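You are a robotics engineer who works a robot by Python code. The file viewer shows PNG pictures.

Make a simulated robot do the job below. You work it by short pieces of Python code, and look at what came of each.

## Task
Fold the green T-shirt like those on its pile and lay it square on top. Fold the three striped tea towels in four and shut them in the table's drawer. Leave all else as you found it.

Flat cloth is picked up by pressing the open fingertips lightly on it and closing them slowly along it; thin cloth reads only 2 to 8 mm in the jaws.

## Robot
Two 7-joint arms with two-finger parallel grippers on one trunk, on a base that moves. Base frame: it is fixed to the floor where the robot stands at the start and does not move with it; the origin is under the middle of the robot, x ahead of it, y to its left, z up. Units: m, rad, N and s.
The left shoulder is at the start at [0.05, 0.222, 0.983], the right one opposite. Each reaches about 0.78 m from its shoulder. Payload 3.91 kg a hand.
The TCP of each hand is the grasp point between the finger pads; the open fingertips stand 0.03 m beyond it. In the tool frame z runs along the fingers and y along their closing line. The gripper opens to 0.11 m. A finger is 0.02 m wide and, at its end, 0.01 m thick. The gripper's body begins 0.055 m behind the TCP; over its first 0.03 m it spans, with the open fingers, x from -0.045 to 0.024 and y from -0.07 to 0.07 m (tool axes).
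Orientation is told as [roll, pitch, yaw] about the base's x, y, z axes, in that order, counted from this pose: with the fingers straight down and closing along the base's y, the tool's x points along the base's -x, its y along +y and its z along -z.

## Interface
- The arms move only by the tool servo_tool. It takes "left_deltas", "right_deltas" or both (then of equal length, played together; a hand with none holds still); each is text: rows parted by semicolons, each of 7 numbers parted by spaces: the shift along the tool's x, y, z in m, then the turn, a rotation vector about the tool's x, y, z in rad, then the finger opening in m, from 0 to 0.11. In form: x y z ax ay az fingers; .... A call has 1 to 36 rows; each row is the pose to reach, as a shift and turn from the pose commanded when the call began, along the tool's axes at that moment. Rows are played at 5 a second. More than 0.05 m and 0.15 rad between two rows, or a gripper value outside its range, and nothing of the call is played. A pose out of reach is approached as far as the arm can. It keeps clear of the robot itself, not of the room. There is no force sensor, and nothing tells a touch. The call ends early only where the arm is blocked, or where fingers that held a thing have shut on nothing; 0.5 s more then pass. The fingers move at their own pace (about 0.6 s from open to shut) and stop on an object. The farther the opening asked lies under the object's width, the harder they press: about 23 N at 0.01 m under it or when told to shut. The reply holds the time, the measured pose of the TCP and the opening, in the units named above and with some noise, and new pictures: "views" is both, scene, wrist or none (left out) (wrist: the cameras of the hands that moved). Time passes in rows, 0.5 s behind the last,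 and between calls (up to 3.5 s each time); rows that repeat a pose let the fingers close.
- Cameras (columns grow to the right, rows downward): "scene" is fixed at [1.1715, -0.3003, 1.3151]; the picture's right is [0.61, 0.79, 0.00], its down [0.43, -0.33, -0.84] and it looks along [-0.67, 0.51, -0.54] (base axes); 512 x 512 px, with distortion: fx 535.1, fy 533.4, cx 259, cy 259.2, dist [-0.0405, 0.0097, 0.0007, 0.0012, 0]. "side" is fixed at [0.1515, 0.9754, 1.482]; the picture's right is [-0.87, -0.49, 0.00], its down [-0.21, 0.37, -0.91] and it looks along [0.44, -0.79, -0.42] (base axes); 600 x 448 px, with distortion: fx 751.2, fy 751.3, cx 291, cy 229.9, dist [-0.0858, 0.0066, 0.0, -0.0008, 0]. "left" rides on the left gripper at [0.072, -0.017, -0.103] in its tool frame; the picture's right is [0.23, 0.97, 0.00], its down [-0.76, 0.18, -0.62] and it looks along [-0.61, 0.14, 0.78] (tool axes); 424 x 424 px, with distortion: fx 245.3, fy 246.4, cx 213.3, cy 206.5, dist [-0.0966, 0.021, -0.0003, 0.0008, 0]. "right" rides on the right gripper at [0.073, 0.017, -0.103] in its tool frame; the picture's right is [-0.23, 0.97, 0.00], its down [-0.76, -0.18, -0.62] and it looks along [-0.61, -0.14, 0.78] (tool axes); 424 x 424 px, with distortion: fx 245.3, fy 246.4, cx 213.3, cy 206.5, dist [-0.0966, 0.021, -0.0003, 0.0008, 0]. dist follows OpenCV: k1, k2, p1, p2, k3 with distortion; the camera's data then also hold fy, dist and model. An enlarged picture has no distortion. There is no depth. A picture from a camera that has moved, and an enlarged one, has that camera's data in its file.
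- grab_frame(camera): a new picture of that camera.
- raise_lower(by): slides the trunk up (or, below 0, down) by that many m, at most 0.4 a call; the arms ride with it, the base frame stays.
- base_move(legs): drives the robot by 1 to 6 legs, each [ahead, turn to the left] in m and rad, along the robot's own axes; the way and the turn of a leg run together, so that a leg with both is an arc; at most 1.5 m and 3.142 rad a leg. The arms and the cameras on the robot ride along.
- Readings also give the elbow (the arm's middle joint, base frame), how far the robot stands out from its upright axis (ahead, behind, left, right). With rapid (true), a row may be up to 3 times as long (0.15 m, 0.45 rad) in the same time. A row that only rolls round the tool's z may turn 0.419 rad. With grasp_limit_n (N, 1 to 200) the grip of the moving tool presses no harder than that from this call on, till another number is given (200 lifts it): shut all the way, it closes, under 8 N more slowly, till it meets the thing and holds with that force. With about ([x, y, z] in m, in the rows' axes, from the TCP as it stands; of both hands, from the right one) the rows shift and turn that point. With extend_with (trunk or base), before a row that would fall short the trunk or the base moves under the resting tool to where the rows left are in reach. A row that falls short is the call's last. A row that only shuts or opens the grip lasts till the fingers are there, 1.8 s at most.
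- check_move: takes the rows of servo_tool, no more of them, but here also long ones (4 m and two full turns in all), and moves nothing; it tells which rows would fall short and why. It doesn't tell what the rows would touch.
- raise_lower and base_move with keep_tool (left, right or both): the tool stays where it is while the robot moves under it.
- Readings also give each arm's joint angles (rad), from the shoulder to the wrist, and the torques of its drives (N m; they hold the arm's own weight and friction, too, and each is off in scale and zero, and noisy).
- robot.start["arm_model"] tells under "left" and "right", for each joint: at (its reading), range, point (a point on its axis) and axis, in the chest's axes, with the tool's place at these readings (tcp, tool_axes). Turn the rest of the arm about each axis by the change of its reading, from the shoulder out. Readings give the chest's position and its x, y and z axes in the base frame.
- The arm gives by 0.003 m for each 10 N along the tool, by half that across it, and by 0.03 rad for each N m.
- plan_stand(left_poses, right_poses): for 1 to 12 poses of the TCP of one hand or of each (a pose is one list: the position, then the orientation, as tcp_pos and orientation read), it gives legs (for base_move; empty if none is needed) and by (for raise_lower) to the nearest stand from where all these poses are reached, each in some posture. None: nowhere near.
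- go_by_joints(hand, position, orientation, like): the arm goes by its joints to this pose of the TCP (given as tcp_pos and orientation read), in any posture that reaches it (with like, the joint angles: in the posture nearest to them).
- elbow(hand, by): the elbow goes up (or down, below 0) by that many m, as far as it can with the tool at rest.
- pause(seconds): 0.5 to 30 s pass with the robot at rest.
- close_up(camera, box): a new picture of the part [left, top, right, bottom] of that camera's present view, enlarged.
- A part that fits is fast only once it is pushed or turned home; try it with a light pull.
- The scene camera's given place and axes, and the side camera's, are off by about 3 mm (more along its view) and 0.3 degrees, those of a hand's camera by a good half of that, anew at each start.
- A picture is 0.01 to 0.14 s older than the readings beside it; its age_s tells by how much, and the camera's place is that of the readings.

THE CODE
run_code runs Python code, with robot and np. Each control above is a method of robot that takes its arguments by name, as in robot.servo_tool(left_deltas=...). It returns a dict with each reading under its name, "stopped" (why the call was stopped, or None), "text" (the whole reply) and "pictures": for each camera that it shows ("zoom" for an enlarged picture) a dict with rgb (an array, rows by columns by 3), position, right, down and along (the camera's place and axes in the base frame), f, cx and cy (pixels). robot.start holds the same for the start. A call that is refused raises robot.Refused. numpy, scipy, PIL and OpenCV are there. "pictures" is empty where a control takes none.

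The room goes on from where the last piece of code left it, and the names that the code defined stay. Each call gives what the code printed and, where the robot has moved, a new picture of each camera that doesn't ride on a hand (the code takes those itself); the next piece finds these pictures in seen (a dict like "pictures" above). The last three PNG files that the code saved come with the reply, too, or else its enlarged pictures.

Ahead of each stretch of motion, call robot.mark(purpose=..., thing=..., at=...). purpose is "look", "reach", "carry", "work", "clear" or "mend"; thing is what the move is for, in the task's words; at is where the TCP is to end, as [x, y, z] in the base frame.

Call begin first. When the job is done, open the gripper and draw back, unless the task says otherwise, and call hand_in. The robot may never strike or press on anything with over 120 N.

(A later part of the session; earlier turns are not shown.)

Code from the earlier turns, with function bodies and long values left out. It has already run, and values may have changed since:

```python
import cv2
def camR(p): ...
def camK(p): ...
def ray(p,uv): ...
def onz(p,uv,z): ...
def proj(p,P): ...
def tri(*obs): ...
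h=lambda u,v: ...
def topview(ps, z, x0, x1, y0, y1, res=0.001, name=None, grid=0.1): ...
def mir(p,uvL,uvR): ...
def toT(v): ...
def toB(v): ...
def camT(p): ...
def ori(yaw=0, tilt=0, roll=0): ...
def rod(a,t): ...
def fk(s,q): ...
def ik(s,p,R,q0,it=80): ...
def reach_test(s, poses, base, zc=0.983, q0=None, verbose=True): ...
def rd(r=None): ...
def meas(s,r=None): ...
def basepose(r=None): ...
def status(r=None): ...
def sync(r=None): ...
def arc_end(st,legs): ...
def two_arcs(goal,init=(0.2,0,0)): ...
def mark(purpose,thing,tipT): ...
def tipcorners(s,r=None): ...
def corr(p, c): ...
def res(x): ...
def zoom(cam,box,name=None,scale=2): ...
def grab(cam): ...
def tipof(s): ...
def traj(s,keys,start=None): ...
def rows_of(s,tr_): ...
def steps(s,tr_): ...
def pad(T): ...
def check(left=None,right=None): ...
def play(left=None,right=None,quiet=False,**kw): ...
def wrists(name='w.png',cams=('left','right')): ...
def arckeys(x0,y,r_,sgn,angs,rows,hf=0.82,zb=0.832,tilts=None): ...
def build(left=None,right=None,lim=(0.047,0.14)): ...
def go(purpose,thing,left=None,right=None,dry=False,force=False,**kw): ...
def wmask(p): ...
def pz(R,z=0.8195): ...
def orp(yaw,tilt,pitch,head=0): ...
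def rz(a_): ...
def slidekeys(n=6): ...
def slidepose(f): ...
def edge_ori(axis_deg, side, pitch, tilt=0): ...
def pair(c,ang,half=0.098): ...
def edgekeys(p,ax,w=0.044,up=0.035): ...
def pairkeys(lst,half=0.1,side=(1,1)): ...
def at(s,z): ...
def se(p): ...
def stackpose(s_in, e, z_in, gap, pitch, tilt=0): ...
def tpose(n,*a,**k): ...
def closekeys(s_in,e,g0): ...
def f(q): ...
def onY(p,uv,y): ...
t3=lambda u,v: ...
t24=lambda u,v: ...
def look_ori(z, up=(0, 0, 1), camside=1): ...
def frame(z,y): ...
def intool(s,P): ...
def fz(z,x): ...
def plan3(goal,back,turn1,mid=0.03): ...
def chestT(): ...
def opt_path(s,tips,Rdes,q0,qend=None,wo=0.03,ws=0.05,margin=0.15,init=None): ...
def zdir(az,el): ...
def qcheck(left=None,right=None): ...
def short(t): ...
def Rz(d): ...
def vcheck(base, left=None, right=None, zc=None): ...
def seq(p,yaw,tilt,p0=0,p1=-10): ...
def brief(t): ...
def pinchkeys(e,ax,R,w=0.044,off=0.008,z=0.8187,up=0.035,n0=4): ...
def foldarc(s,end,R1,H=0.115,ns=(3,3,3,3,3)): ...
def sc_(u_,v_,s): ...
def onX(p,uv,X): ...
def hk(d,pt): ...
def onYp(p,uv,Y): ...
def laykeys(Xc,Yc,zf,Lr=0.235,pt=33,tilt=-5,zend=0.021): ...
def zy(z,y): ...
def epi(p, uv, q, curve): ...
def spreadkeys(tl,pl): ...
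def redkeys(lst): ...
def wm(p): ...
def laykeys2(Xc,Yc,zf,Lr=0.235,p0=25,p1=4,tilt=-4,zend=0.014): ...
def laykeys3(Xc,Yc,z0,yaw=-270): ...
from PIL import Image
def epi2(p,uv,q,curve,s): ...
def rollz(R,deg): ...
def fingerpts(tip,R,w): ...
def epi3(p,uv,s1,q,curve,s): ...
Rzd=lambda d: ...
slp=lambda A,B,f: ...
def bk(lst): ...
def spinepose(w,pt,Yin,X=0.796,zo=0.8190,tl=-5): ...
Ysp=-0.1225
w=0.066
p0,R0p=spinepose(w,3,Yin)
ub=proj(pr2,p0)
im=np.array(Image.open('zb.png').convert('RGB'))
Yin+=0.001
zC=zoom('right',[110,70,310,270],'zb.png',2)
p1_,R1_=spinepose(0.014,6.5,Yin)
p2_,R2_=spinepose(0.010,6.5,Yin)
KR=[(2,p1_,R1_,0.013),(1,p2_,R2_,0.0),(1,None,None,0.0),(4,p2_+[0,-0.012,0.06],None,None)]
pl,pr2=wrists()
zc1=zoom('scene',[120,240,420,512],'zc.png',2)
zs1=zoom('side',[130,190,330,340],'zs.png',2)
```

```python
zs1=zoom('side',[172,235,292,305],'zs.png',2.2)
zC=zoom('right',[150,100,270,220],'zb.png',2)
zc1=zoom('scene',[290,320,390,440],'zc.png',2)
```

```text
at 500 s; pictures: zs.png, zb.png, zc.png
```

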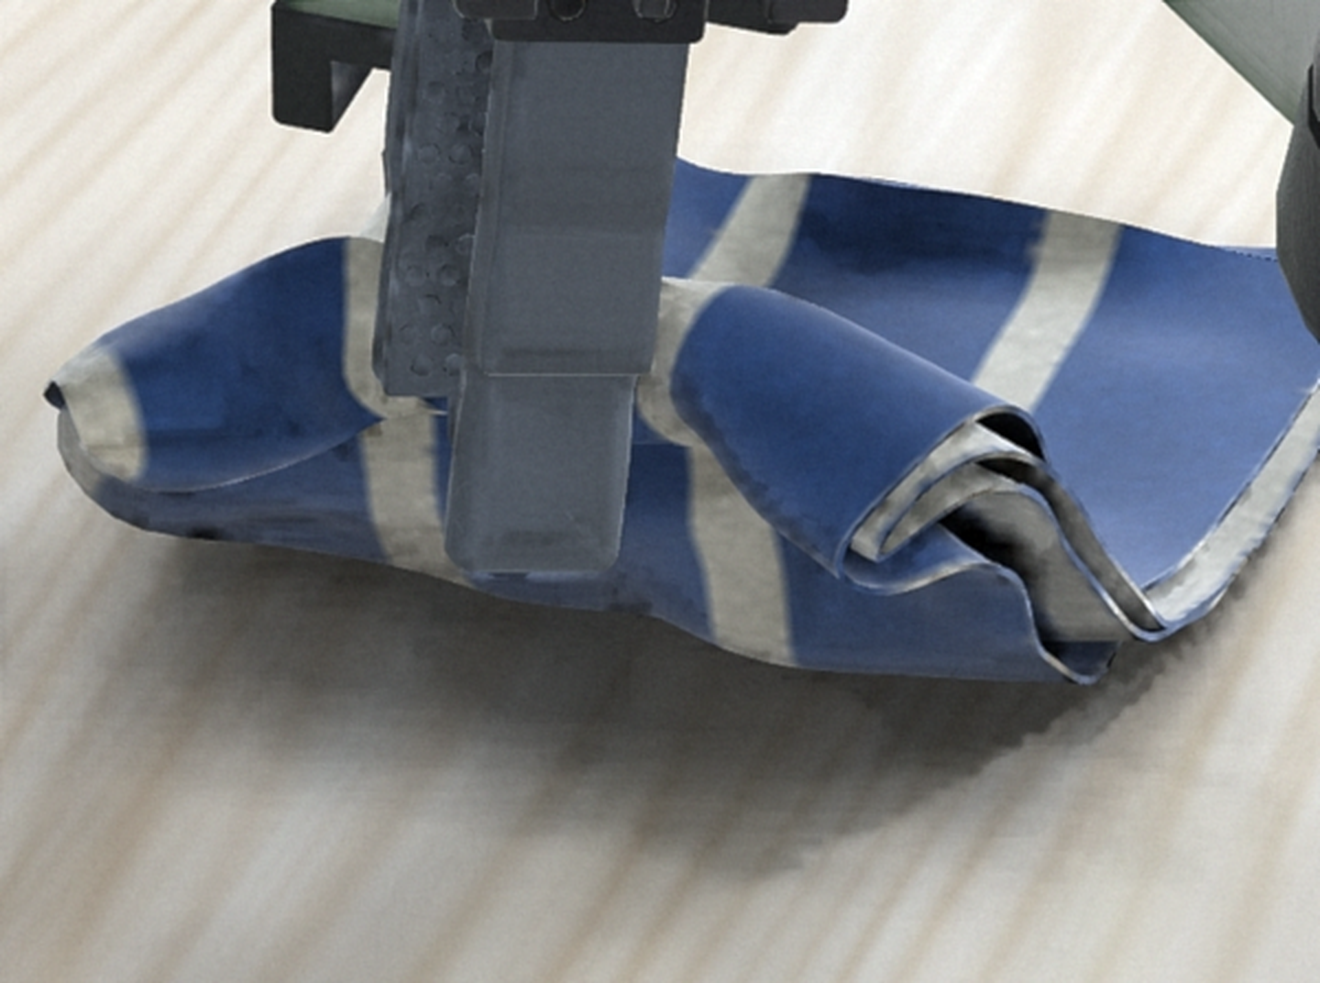

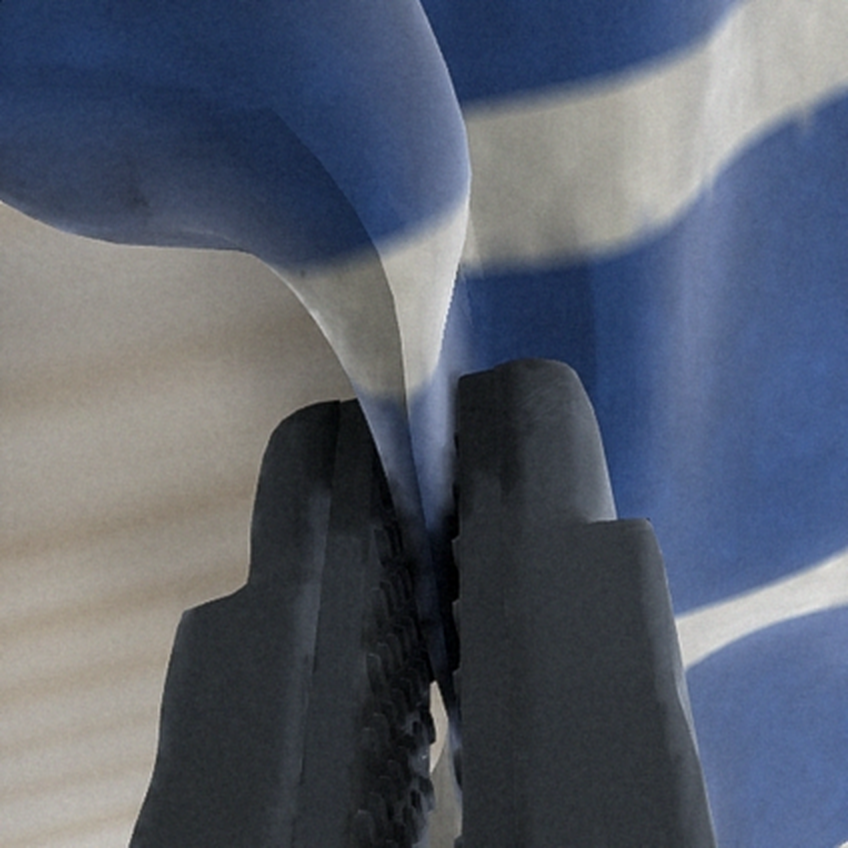

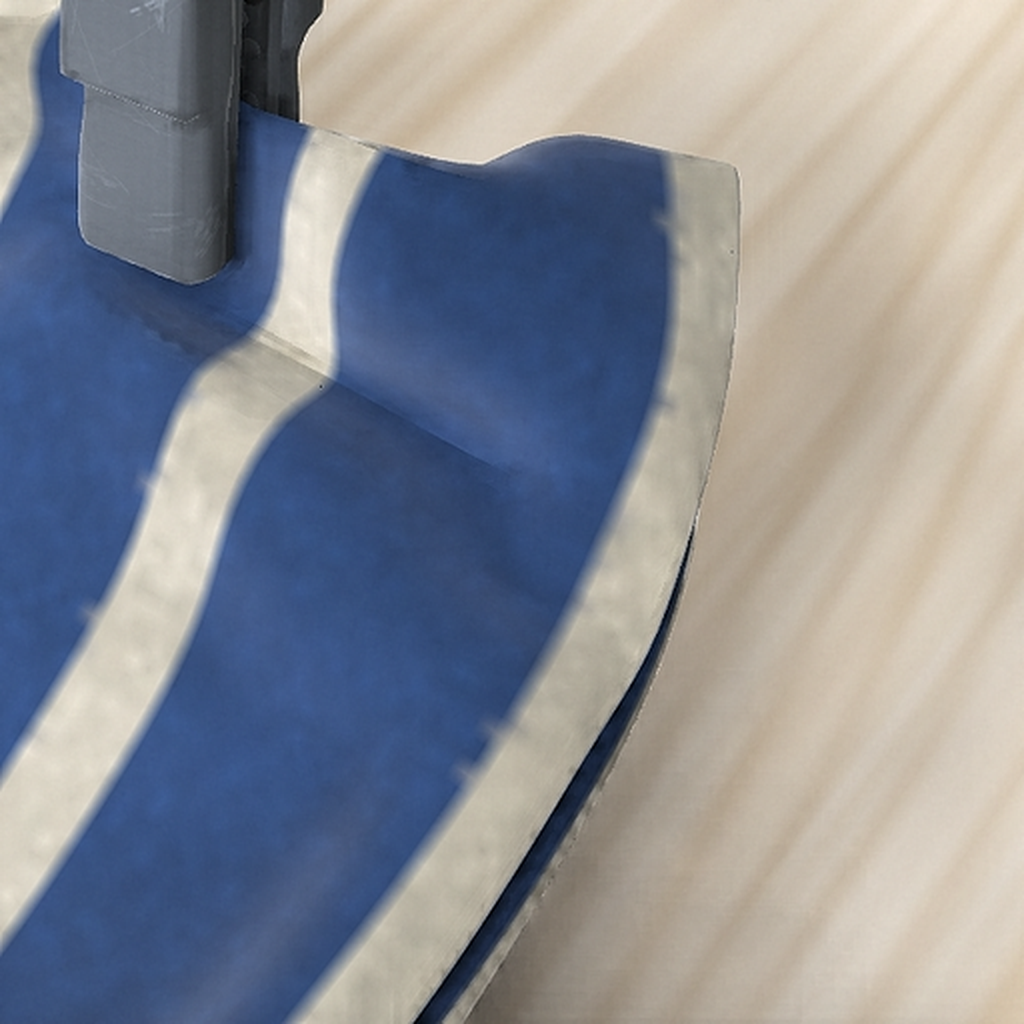

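```python
KR=[(6,np.array([0.795,-0.262,0.972]),orp(-90,-3,3,-90),None)]
r=go('carry','blue striped tea towel',None,KR)
zs1=zoom('side',[172,170,312,305],'zs.png',2)
zc1=zoom('scene',[120,280,360,512],'zc.png',2)
pl,pr2=wrists()
```

```text
rows 6 {'right': array([0.029, 0.014])}
every row is in reach
left tip [0.7197 0.0399 0.9999] yaw/tilt/roll [30.   8.2  0.2] w 0.0385 q [ 1.83  1.22 -1.61  2.15 -1.52  1.69 -1.67] elb [0.52 0.25 1.18]
right tip [ 0.7947 -0.2621  0.9723] yaw/tilt/roll [-179.6   -3.1    3. ] w 0.0055 q [ 1.56  0.2  -1.4   1.48 -1.67  1.76  1.23] elb [ 0.67 -0.51  1.15]
t 501.2 base [ 0.3338 -0.2423 -1.3844] chest z 1.1462 stopped: None
lag {'right': array([-0.0003, -0.0001,  0.0003])}
at 501 s; pictures: scene, side, zs.png, zc.png, w.png
```

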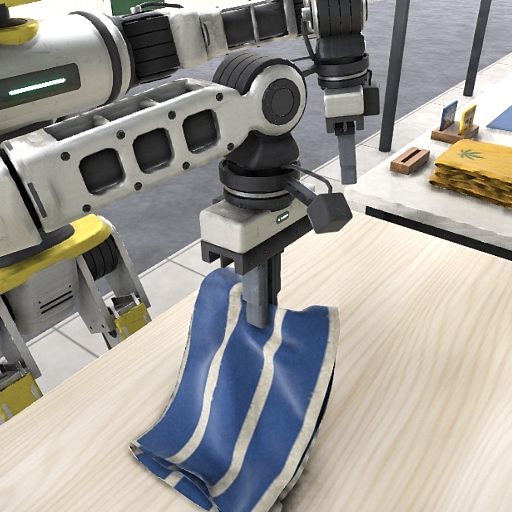

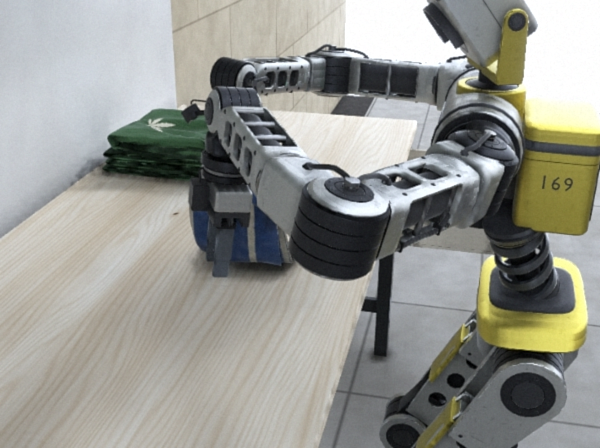

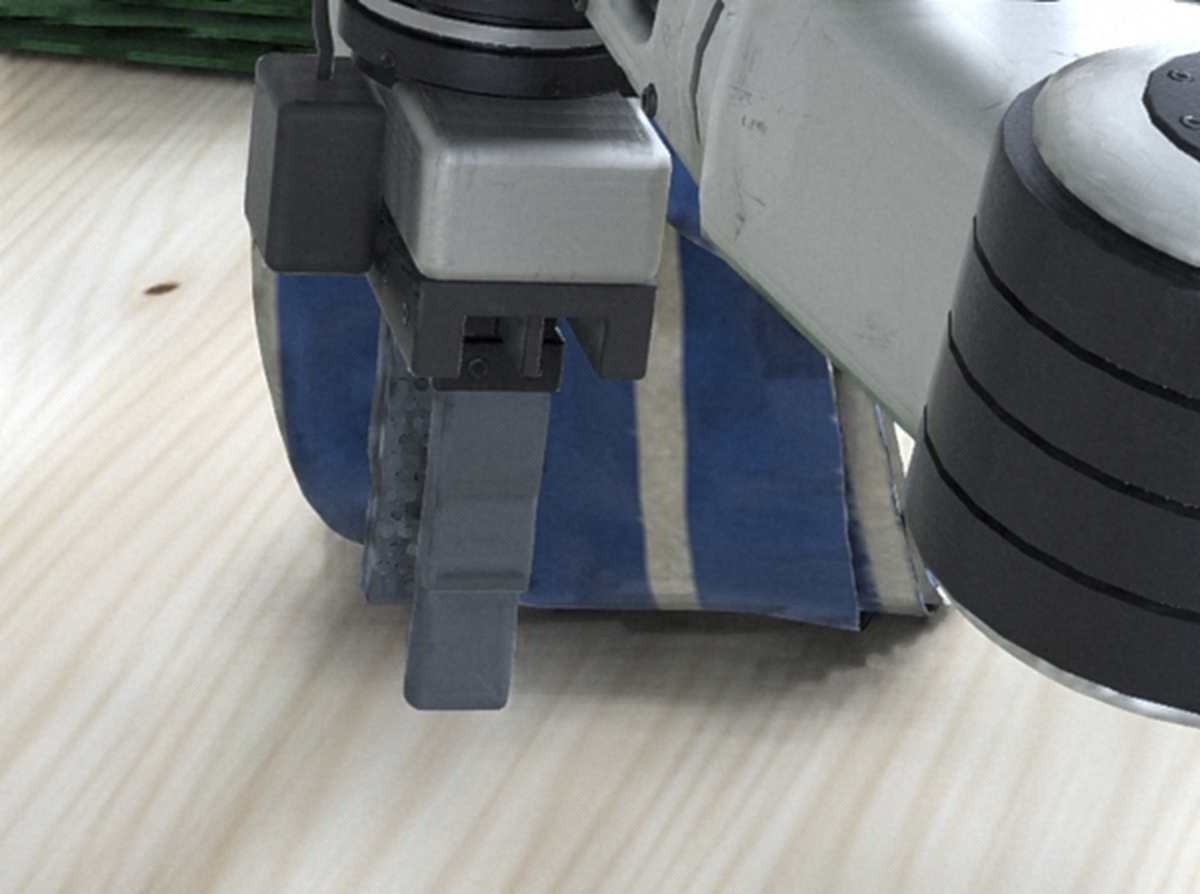

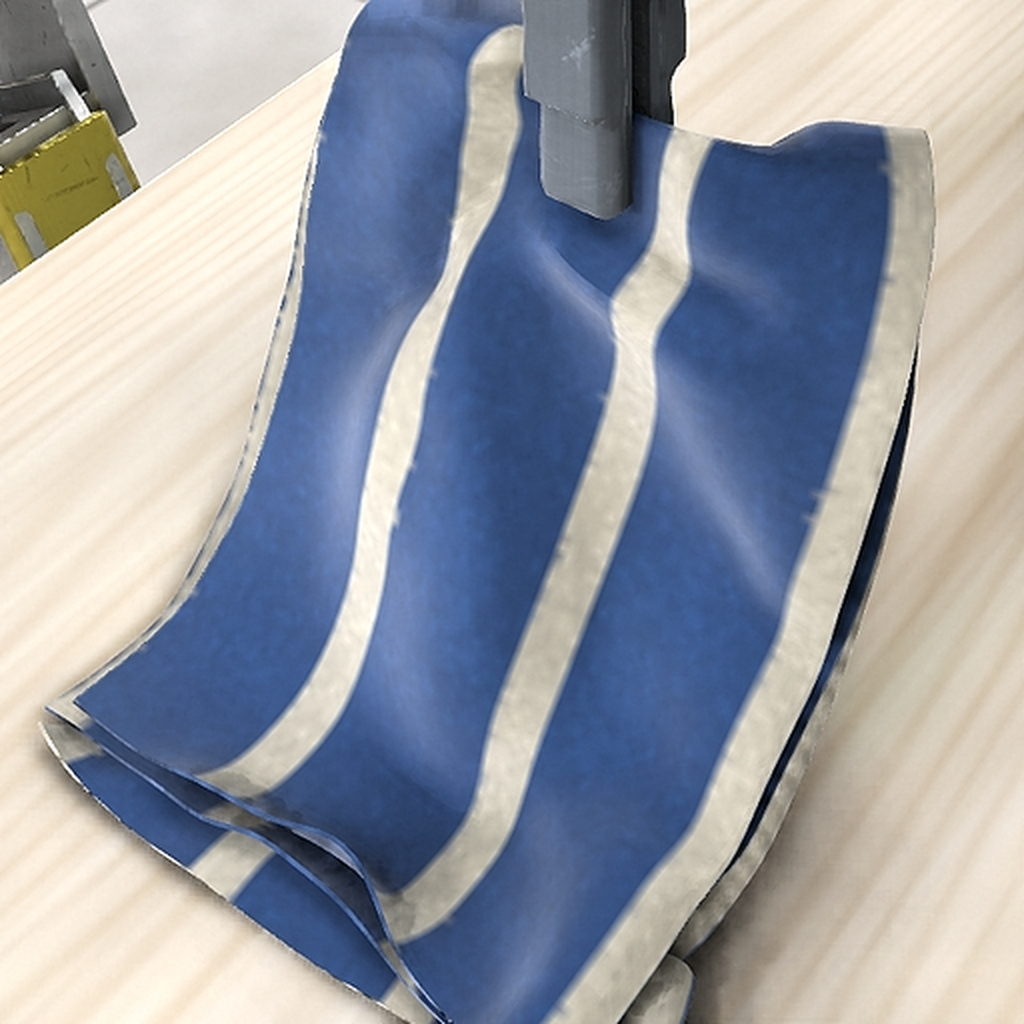

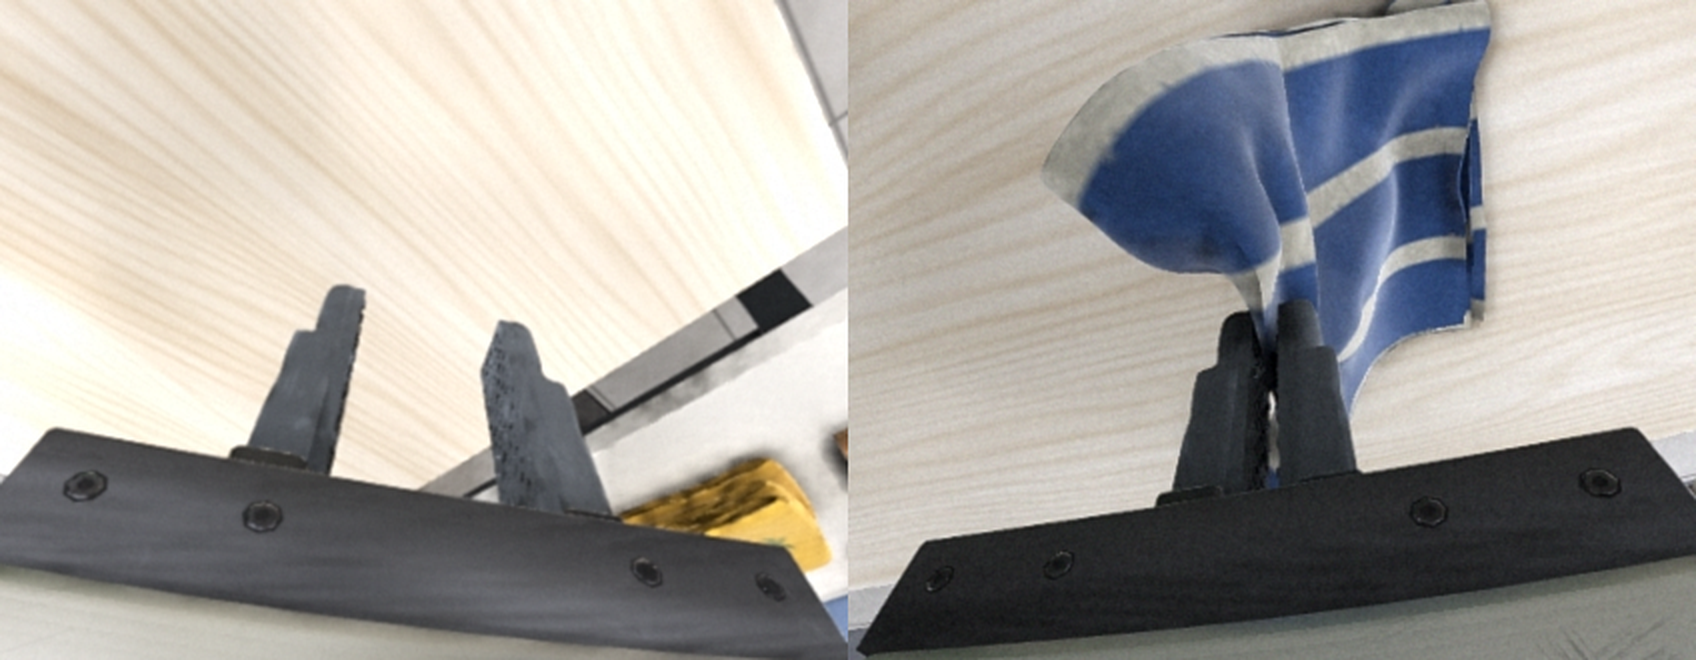

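```python
Rq=lambda pt,tl=-3:orp(-90,tl,pt,-90)
KR=[(4,np.array([0.785,-0.335,1.06]),Rq(0),None),(5,np.array([0.70,-0.51,1.09]),Rq(-6),None),(5,np.array([0.54,-0.655,1.09]),Rq(-16),None),(4,np.array([0.445,-0.675,1.055]),Rq(-22),None),(5,np.array([0.44,-0.68,0.945]),Rq(-22),None)]
K2=[(3,np.array([0.44,-0.75,0.925]),Rq(-22),None),(3,np.array([0.44,-0.835,0.875]),Rq(-22),None),(3,np.array([0.44,-0.915,0.82]),Rq(-20),None),(3,np.array([0.44,-0.975,0.778]),Rq(-15),None),(3,np.array([0.44,-1.003,0.756]),Rq(-10),None)]
K3=[(2,np.array([0.44,-0.992,0.756]),Rq(-2),0.032),(5,np.array([0.44,-1.075,0.75]),Rq(12),None)]
print(qcheck(None,KR));print(qcheck(None,KR+K2+K3))
```

```text
(24, 'every row is in reach')
(46, 'right hand would fall short: row 28, 29, 30, 35, 36 (row 28: joint 3 at its end (1 is at the shoulder); short by 0.006 m and 0.0 rad; the last pose is in reach with the trunk moved by -0.05 m; with extend_with the robot looks for a place from which the rows are in reach)')
at 501 s; pictures: scene, side
```

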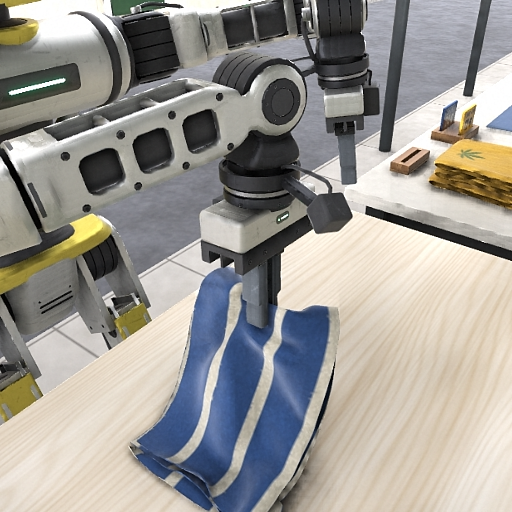

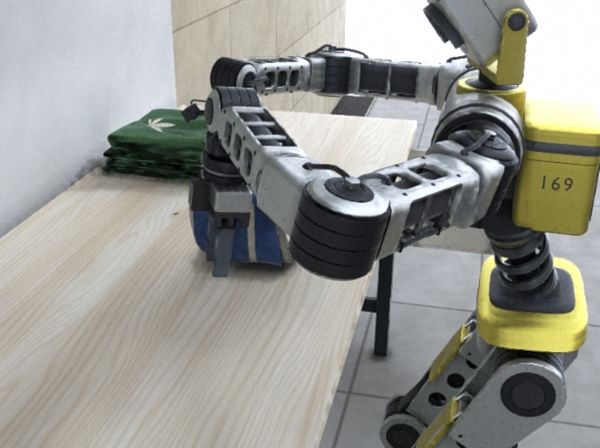

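```python
for p1_,p2_,p3_,p4_ in [(-16,-7,-2,18),(-14,-4,2,22),(-12,0,5,25)]:
    K2=[(3,np.array([0.44,-0.75,0.925]),Rq(-22),None),(3,np.array([0.44,-0.835,0.875]),Rq(-22),None),(3,np.array([0.44,-0.915,0.82]),Rq(p1_),None),(3,np.array([0.44,-0.975,0.778]),Rq(p2_),None),(3,np.array([0.44,-1.003,0.756]),Rq(p3_),None)]
    K3=[(2,np.array([0.44,-0.992,0.756]),Rq(p3_+4),0.032),(5,np.array([0.44,-1.075,0.75]),Rq(p4_),None)]
    print(p1_,p2_,p3_,p4_,brief(short(qcheck(None,KR+K2+K3)[1])))
```

```text
-16 -7 -2 18 every row is in reach
-14 -4 2 22 every row is in reach
-12 0 5 25 every row is in reach
at 501 s; pictures: scene, side
```

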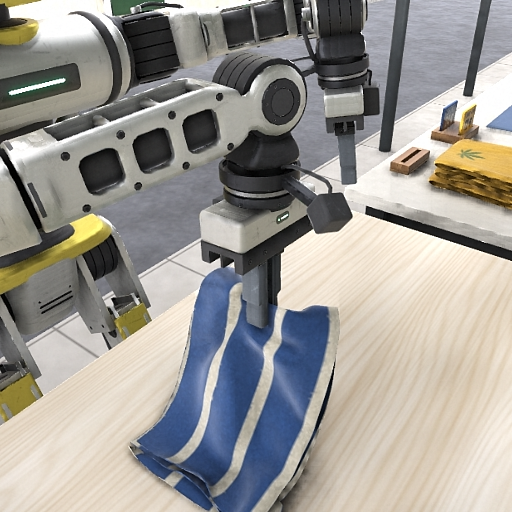

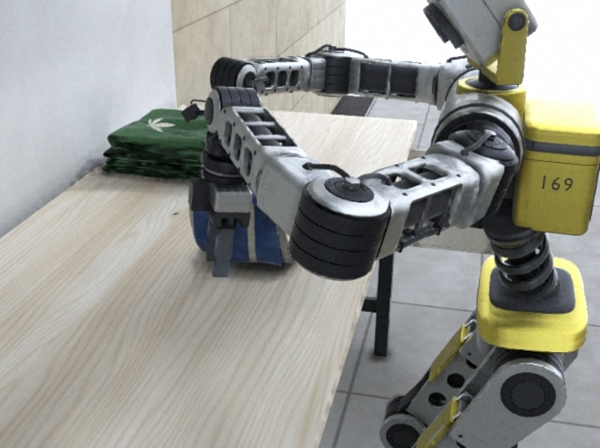

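```python
r=go('carry','blue striped tea towel',None,[(6,np.array([0.78,-0.345,1.078]),Rq(-1),None)])
zs1=zoom('side',[172,130,332,290],'zs.png',2)
pc=grab('scene');Image.fromarray(pc['rgb']).resize((1024,1024),Image.LANCZOS).save('scene.png')
pl,pr2=wrists()
```

```text
rows 6 {'right': array([0.033, 0.014])}
every row is in reach
left tip [0.7198 0.0399 1.    ] yaw/tilt/roll [30.   8.2  0.2] w 0.0385 q [ 1.83  1.22 -1.61  2.15 -1.52  1.69 -1.67] elb [0.52 0.25 1.18]
right tip [ 0.7802 -0.3451  1.0781] yaw/tilt/roll [-179.9   -3.1   -1.1] w 0.0055 q [ 1.84  0.49 -1.43  1.61 -1.36  1.78  1.13] elb [ 0.64 -0.59  1.22]
t 502.9 base [ 0.3338 -0.2423 -1.3844] chest z 1.146 stopped: None
lag {'right': array([ 0.0002, -0.0001,  0.0001])}
at 505 s; pictures: scene, side, zs.png, scene.png, w.png
```

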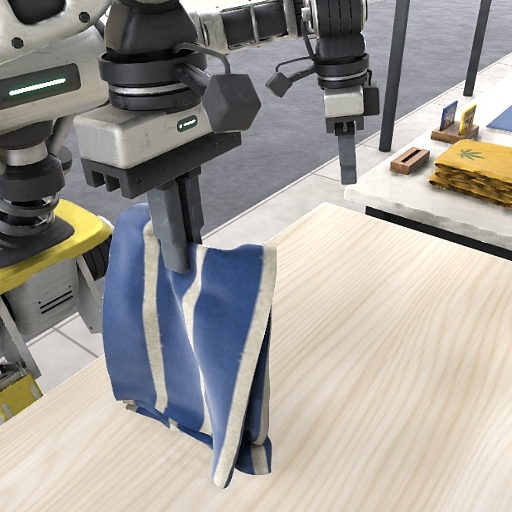

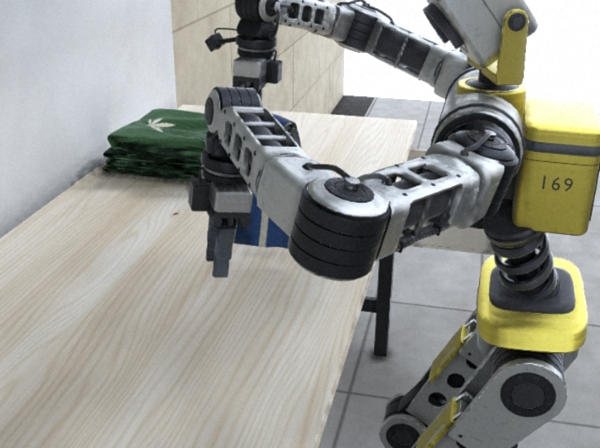

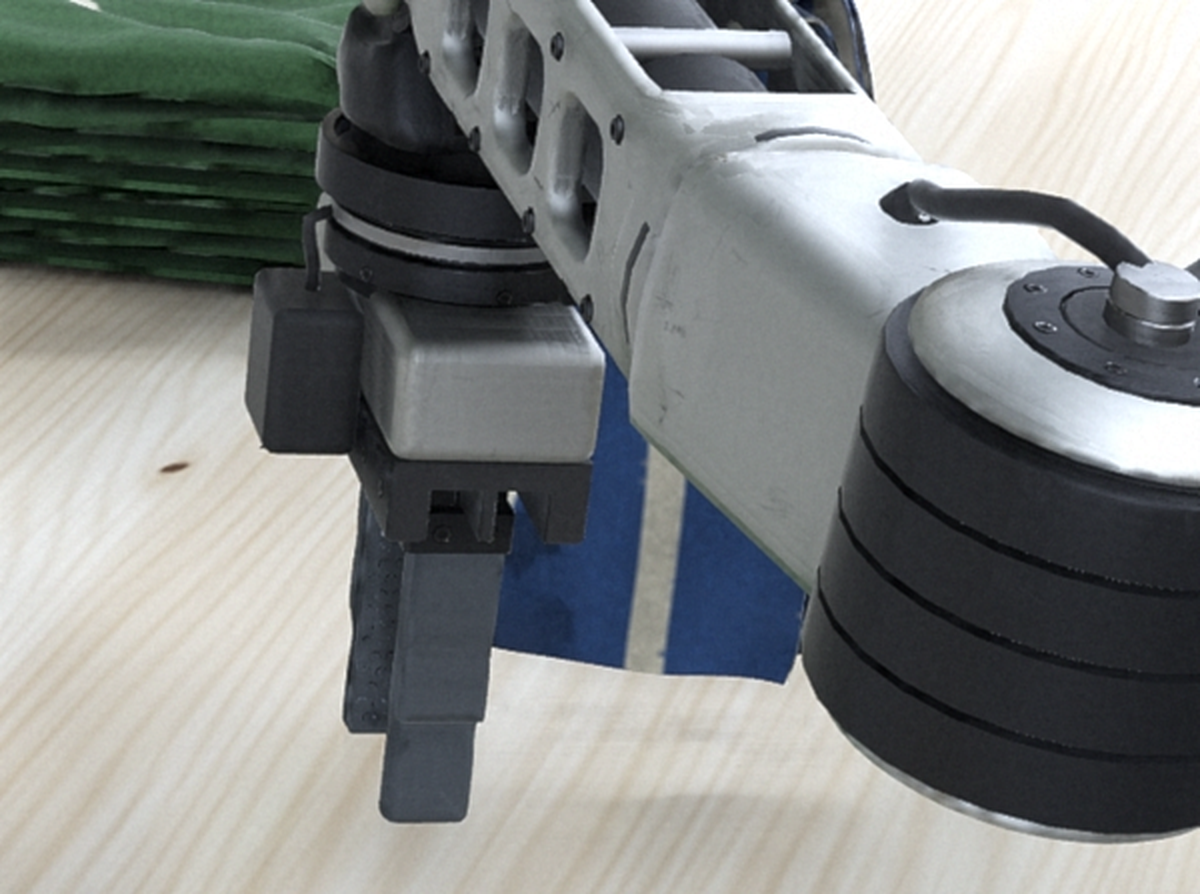

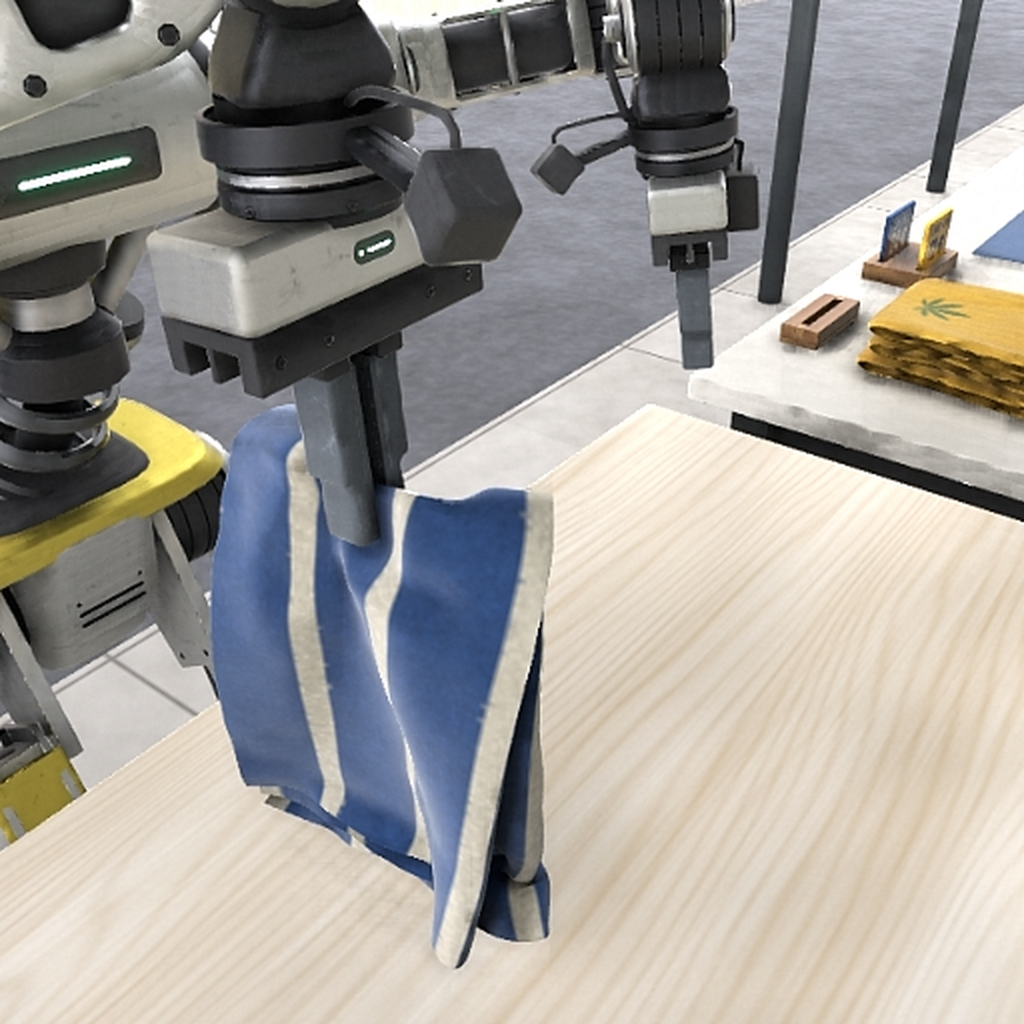

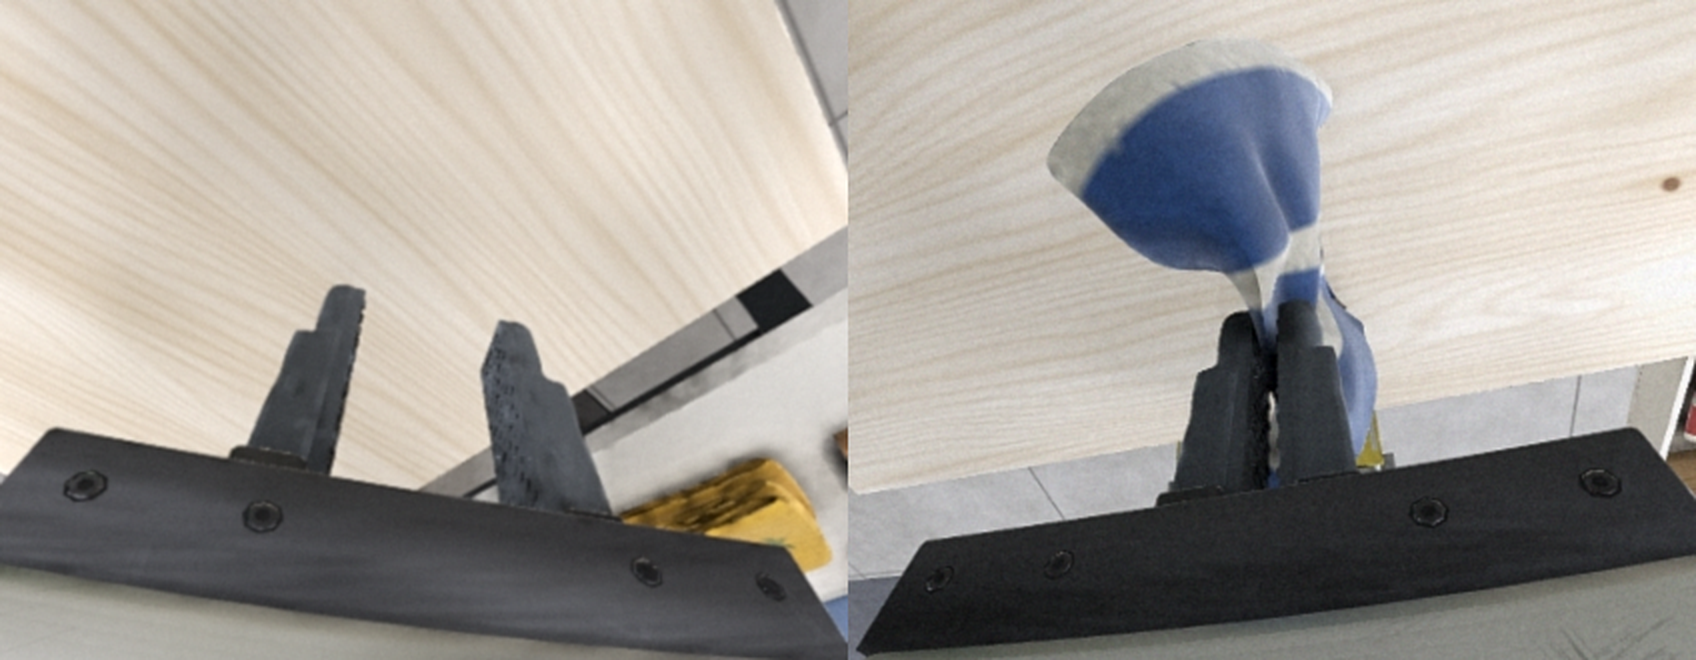

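```python
KR=[(5,np.array([0.69,-0.51,1.095]),Rq(-8),None),(5,np.array([0.54,-0.635,1.095]),Rq(-20),None),(4,np.array([0.445,-0.655,1.06]),Rq(-26),None),(6,np.array([0.44,-0.655,0.885]),Rq(-26),None)]
K2=[(3,np.array([0.44,-0.735,0.868]),Rq(-26),None),(3,np.array([0.44,-0.825,0.845]),Rq(-24),None),(3,np.array([0.44,-0.905,0.81]),Rq(-16),None),(3,np.array([0.44,-0.97,0.778]),Rq(-7),None),(3,np.array([0.44,-1.0,0.758]),Rq(-2),None)]
t=qcheck(None,KR+K2)[1];print(t)
if 'every' in t:
    r=go('carry','blue striped tea towel',None,KR)
    zs1=zoom('side',[360,130,520,290],'zs.png',2)
    pl,pr2=wrists()
```

```text
every row is in reach
rows 21 {'right': array([0.045, 0.045])}
every row is in reach
left tip [0.7195 0.0397 0.9997] yaw/tilt/roll [30.   8.1  0.2] w 0.0385 q [ 1.84  1.22 -1.62  2.15 -1.52  1.68 -1.67] elb [0.52 0.25 1.18]
right tip [ 0.4405 -0.655   0.8845] yaw/tilt/roll [178.6  -2.8 -25.9] w 0.0052 q [ 1.6   2.44 -1.83  2.22 -1.28  1.46 -0.29] elb [ 0.16 -0.67  1.14]
t 510.5 base [ 0.3338 -0.2423 -1.3844] chest z 1.1482 stopped: None
lag {'right': array([ 0.0004,  0.0001, -0.0004])}
at 511 s; pictures: scene, side, zs.png, w.png
```

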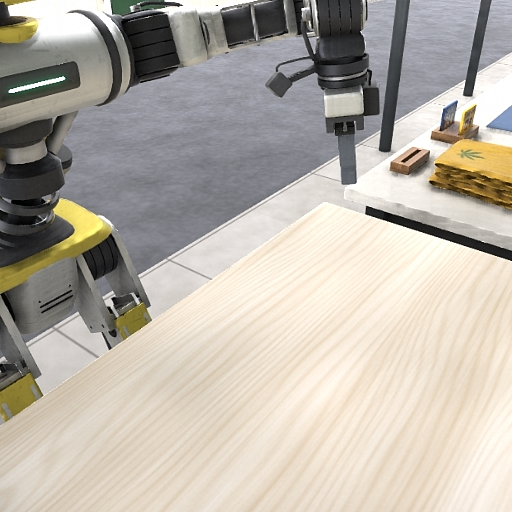

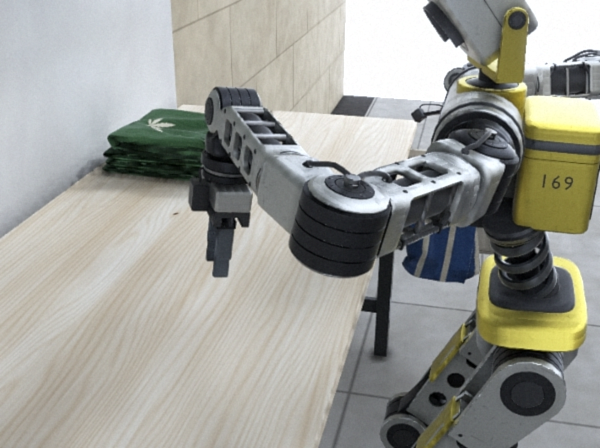

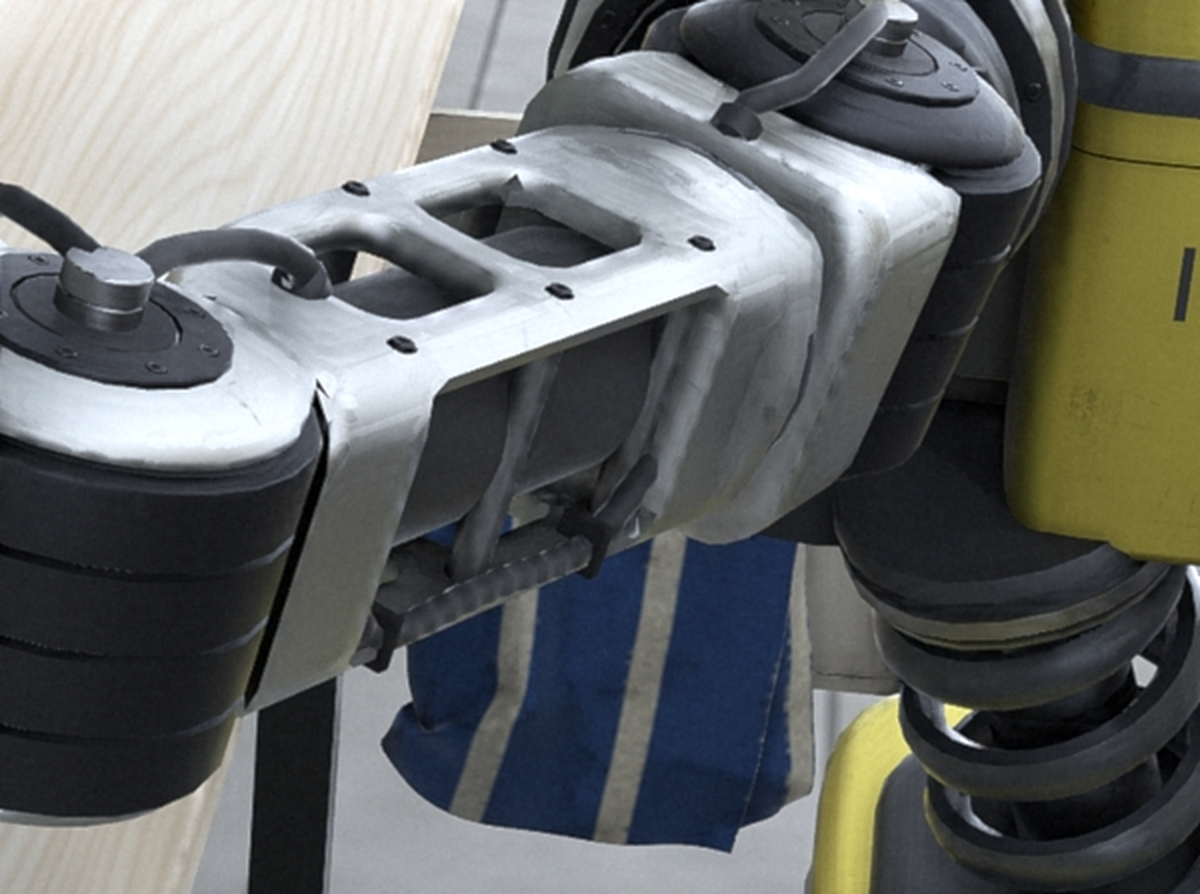

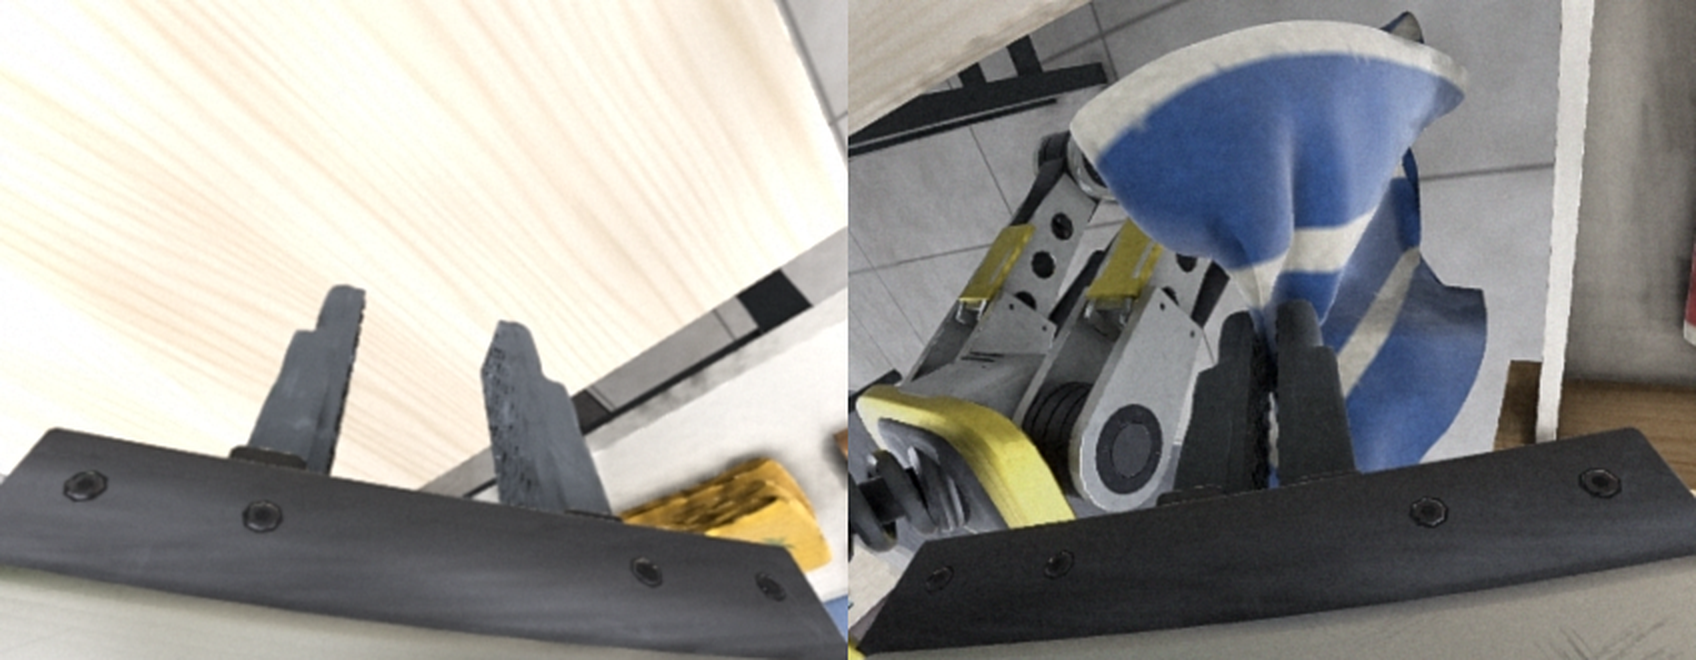

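```python
r=go('carry','blue striped tea towel',None,[(3,np.array([0.44,-0.735,0.868]),Rq(-26),None),(4,np.array([0.44,-0.825,0.845]),Rq(-24),None),(4,np.array([0.44,-0.895,0.82]),Rq(-18),None)])
zs1=zoom('side',[360,130,520,290],'zs.png',2)
pr2=grab('right');Image.fromarray(pr2['rgb']).resize((848,848),Image.LANCZOS).save('a.png')
```

```text
rows 11 {'right': array([0.034, 0.031])}
every row is in reach
left tip [0.7197 0.0397 0.9999] yaw/tilt/roll [30.   8.2  0.2] w 0.0385 q [ 1.85  1.22 -1.62  2.15 -1.52  1.69 -1.67] elb [0.52 0.25 1.18]
right tip [ 0.4409 -0.8955  0.82  ] yaw/tilt/roll [179.2  -3.  -17.9] w 0.0052 q [ 1.72  1.99 -2.04  1.15 -1.25  1.45 -0.92] elb [ 0.27 -0.74  1.12]
t 513.8 base [ 0.3338 -0.2423 -1.3844] chest z 1.1455 stopped: None
lag {'right': array([ 0.0009, -0.0004,  0.    ])}
at 515 s; pictures: scene, side, zs.png, a.png
```

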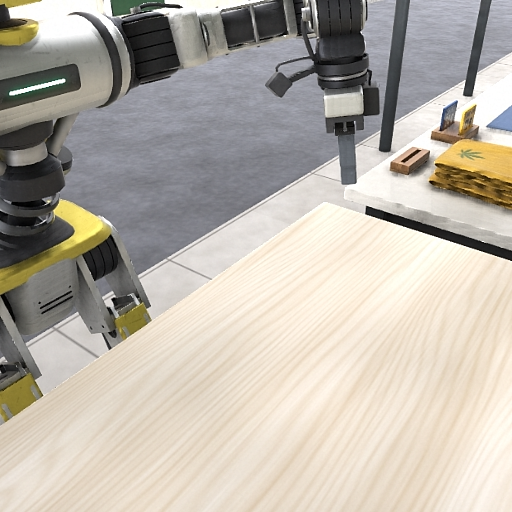

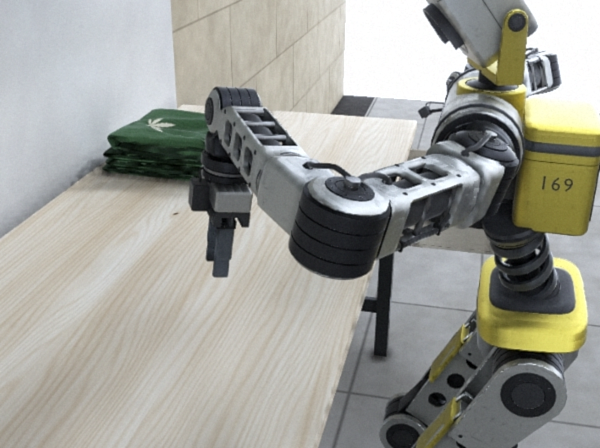

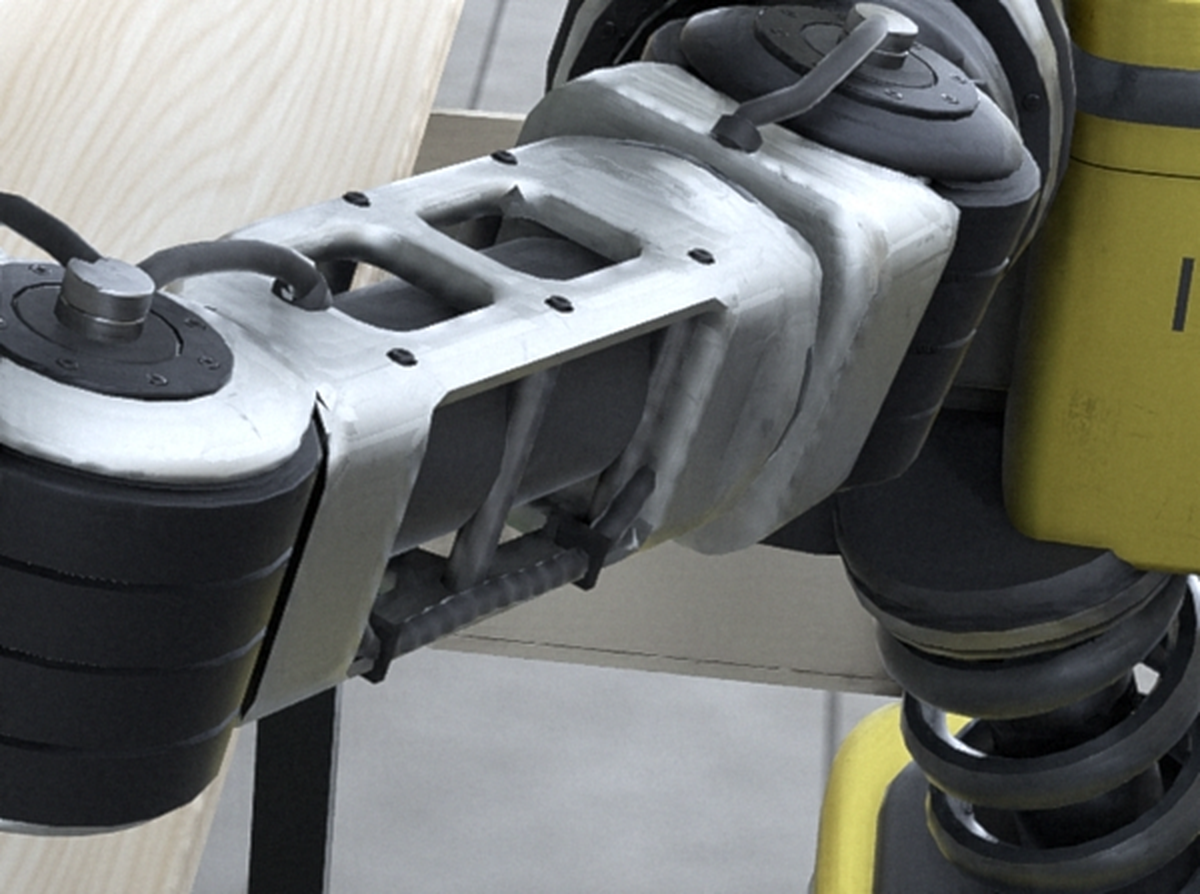

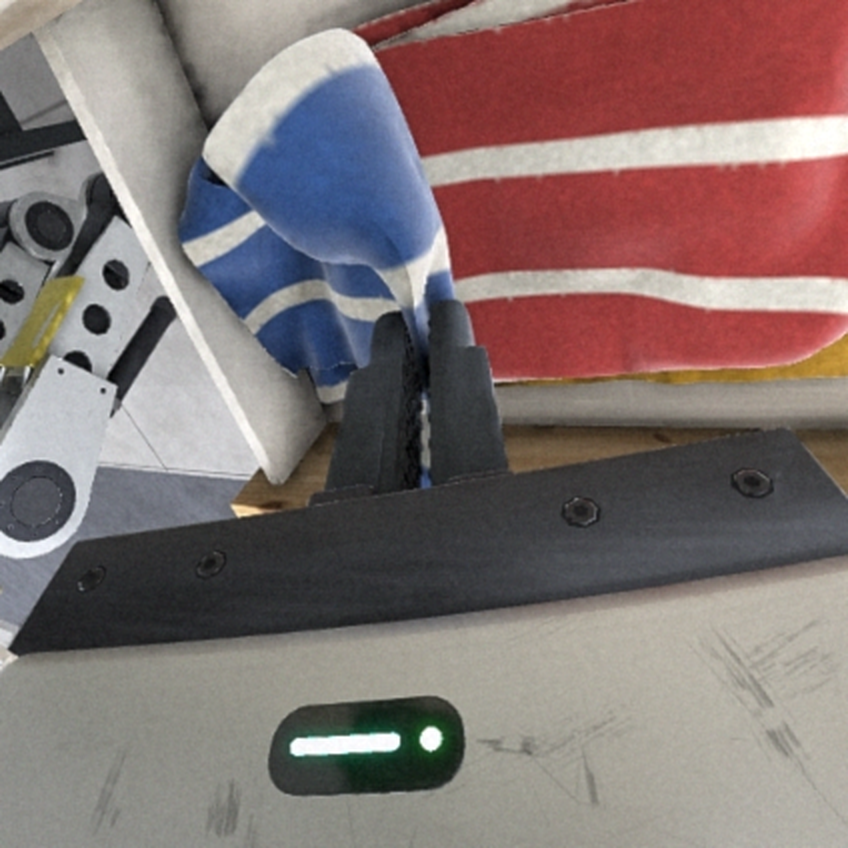

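```python
r=go('carry','blue striped tea towel',None,[(4,np.array([0.44,-0.965,0.80]),Rq(-9),None),(3,np.array([0.44,-1.0,0.775]),Rq(-3),None),(2,np.array([0.44,-1.006,0.759]),Rq(-1),None)])
pr2=grab('right');Image.fromarray(pr2['rgb']).resize((848,848),Image.LANCZOS).save('a.png')
topview([wm(pr2)],0.735,0.28,0.6,-1.15,-0.72,res=0.0005,name='tv.png',grid=0.05);
```

```text
rows 9 {'right': array([0.023, 0.045])}
every row is in reach
left tip [0.7196 0.0398 1.    ] yaw/tilt/roll [30.   8.2  0.2] w 0.0385 q [ 1.85  1.22 -1.62  2.15 -1.52  1.68 -1.67] elb [0.52 0.25 1.18]
right tip [ 0.4401 -1.0063  0.7596] yaw/tilt/roll [179.9  -3.   -0.9] w 0.0052 q [ 1.26  1.53 -2.58  0.6  -0.25  0.99 -1.41] elb [ 0.39 -0.76  1.12]
t 516.9 base [ 0.3338 -0.2423 -1.3844] chest z 1.1459 stopped: None
lag {'right': array([ 0.0001, -0.0003,  0.0006])}
at 517 s; pictures: scene, side, a.png, tv.png
```

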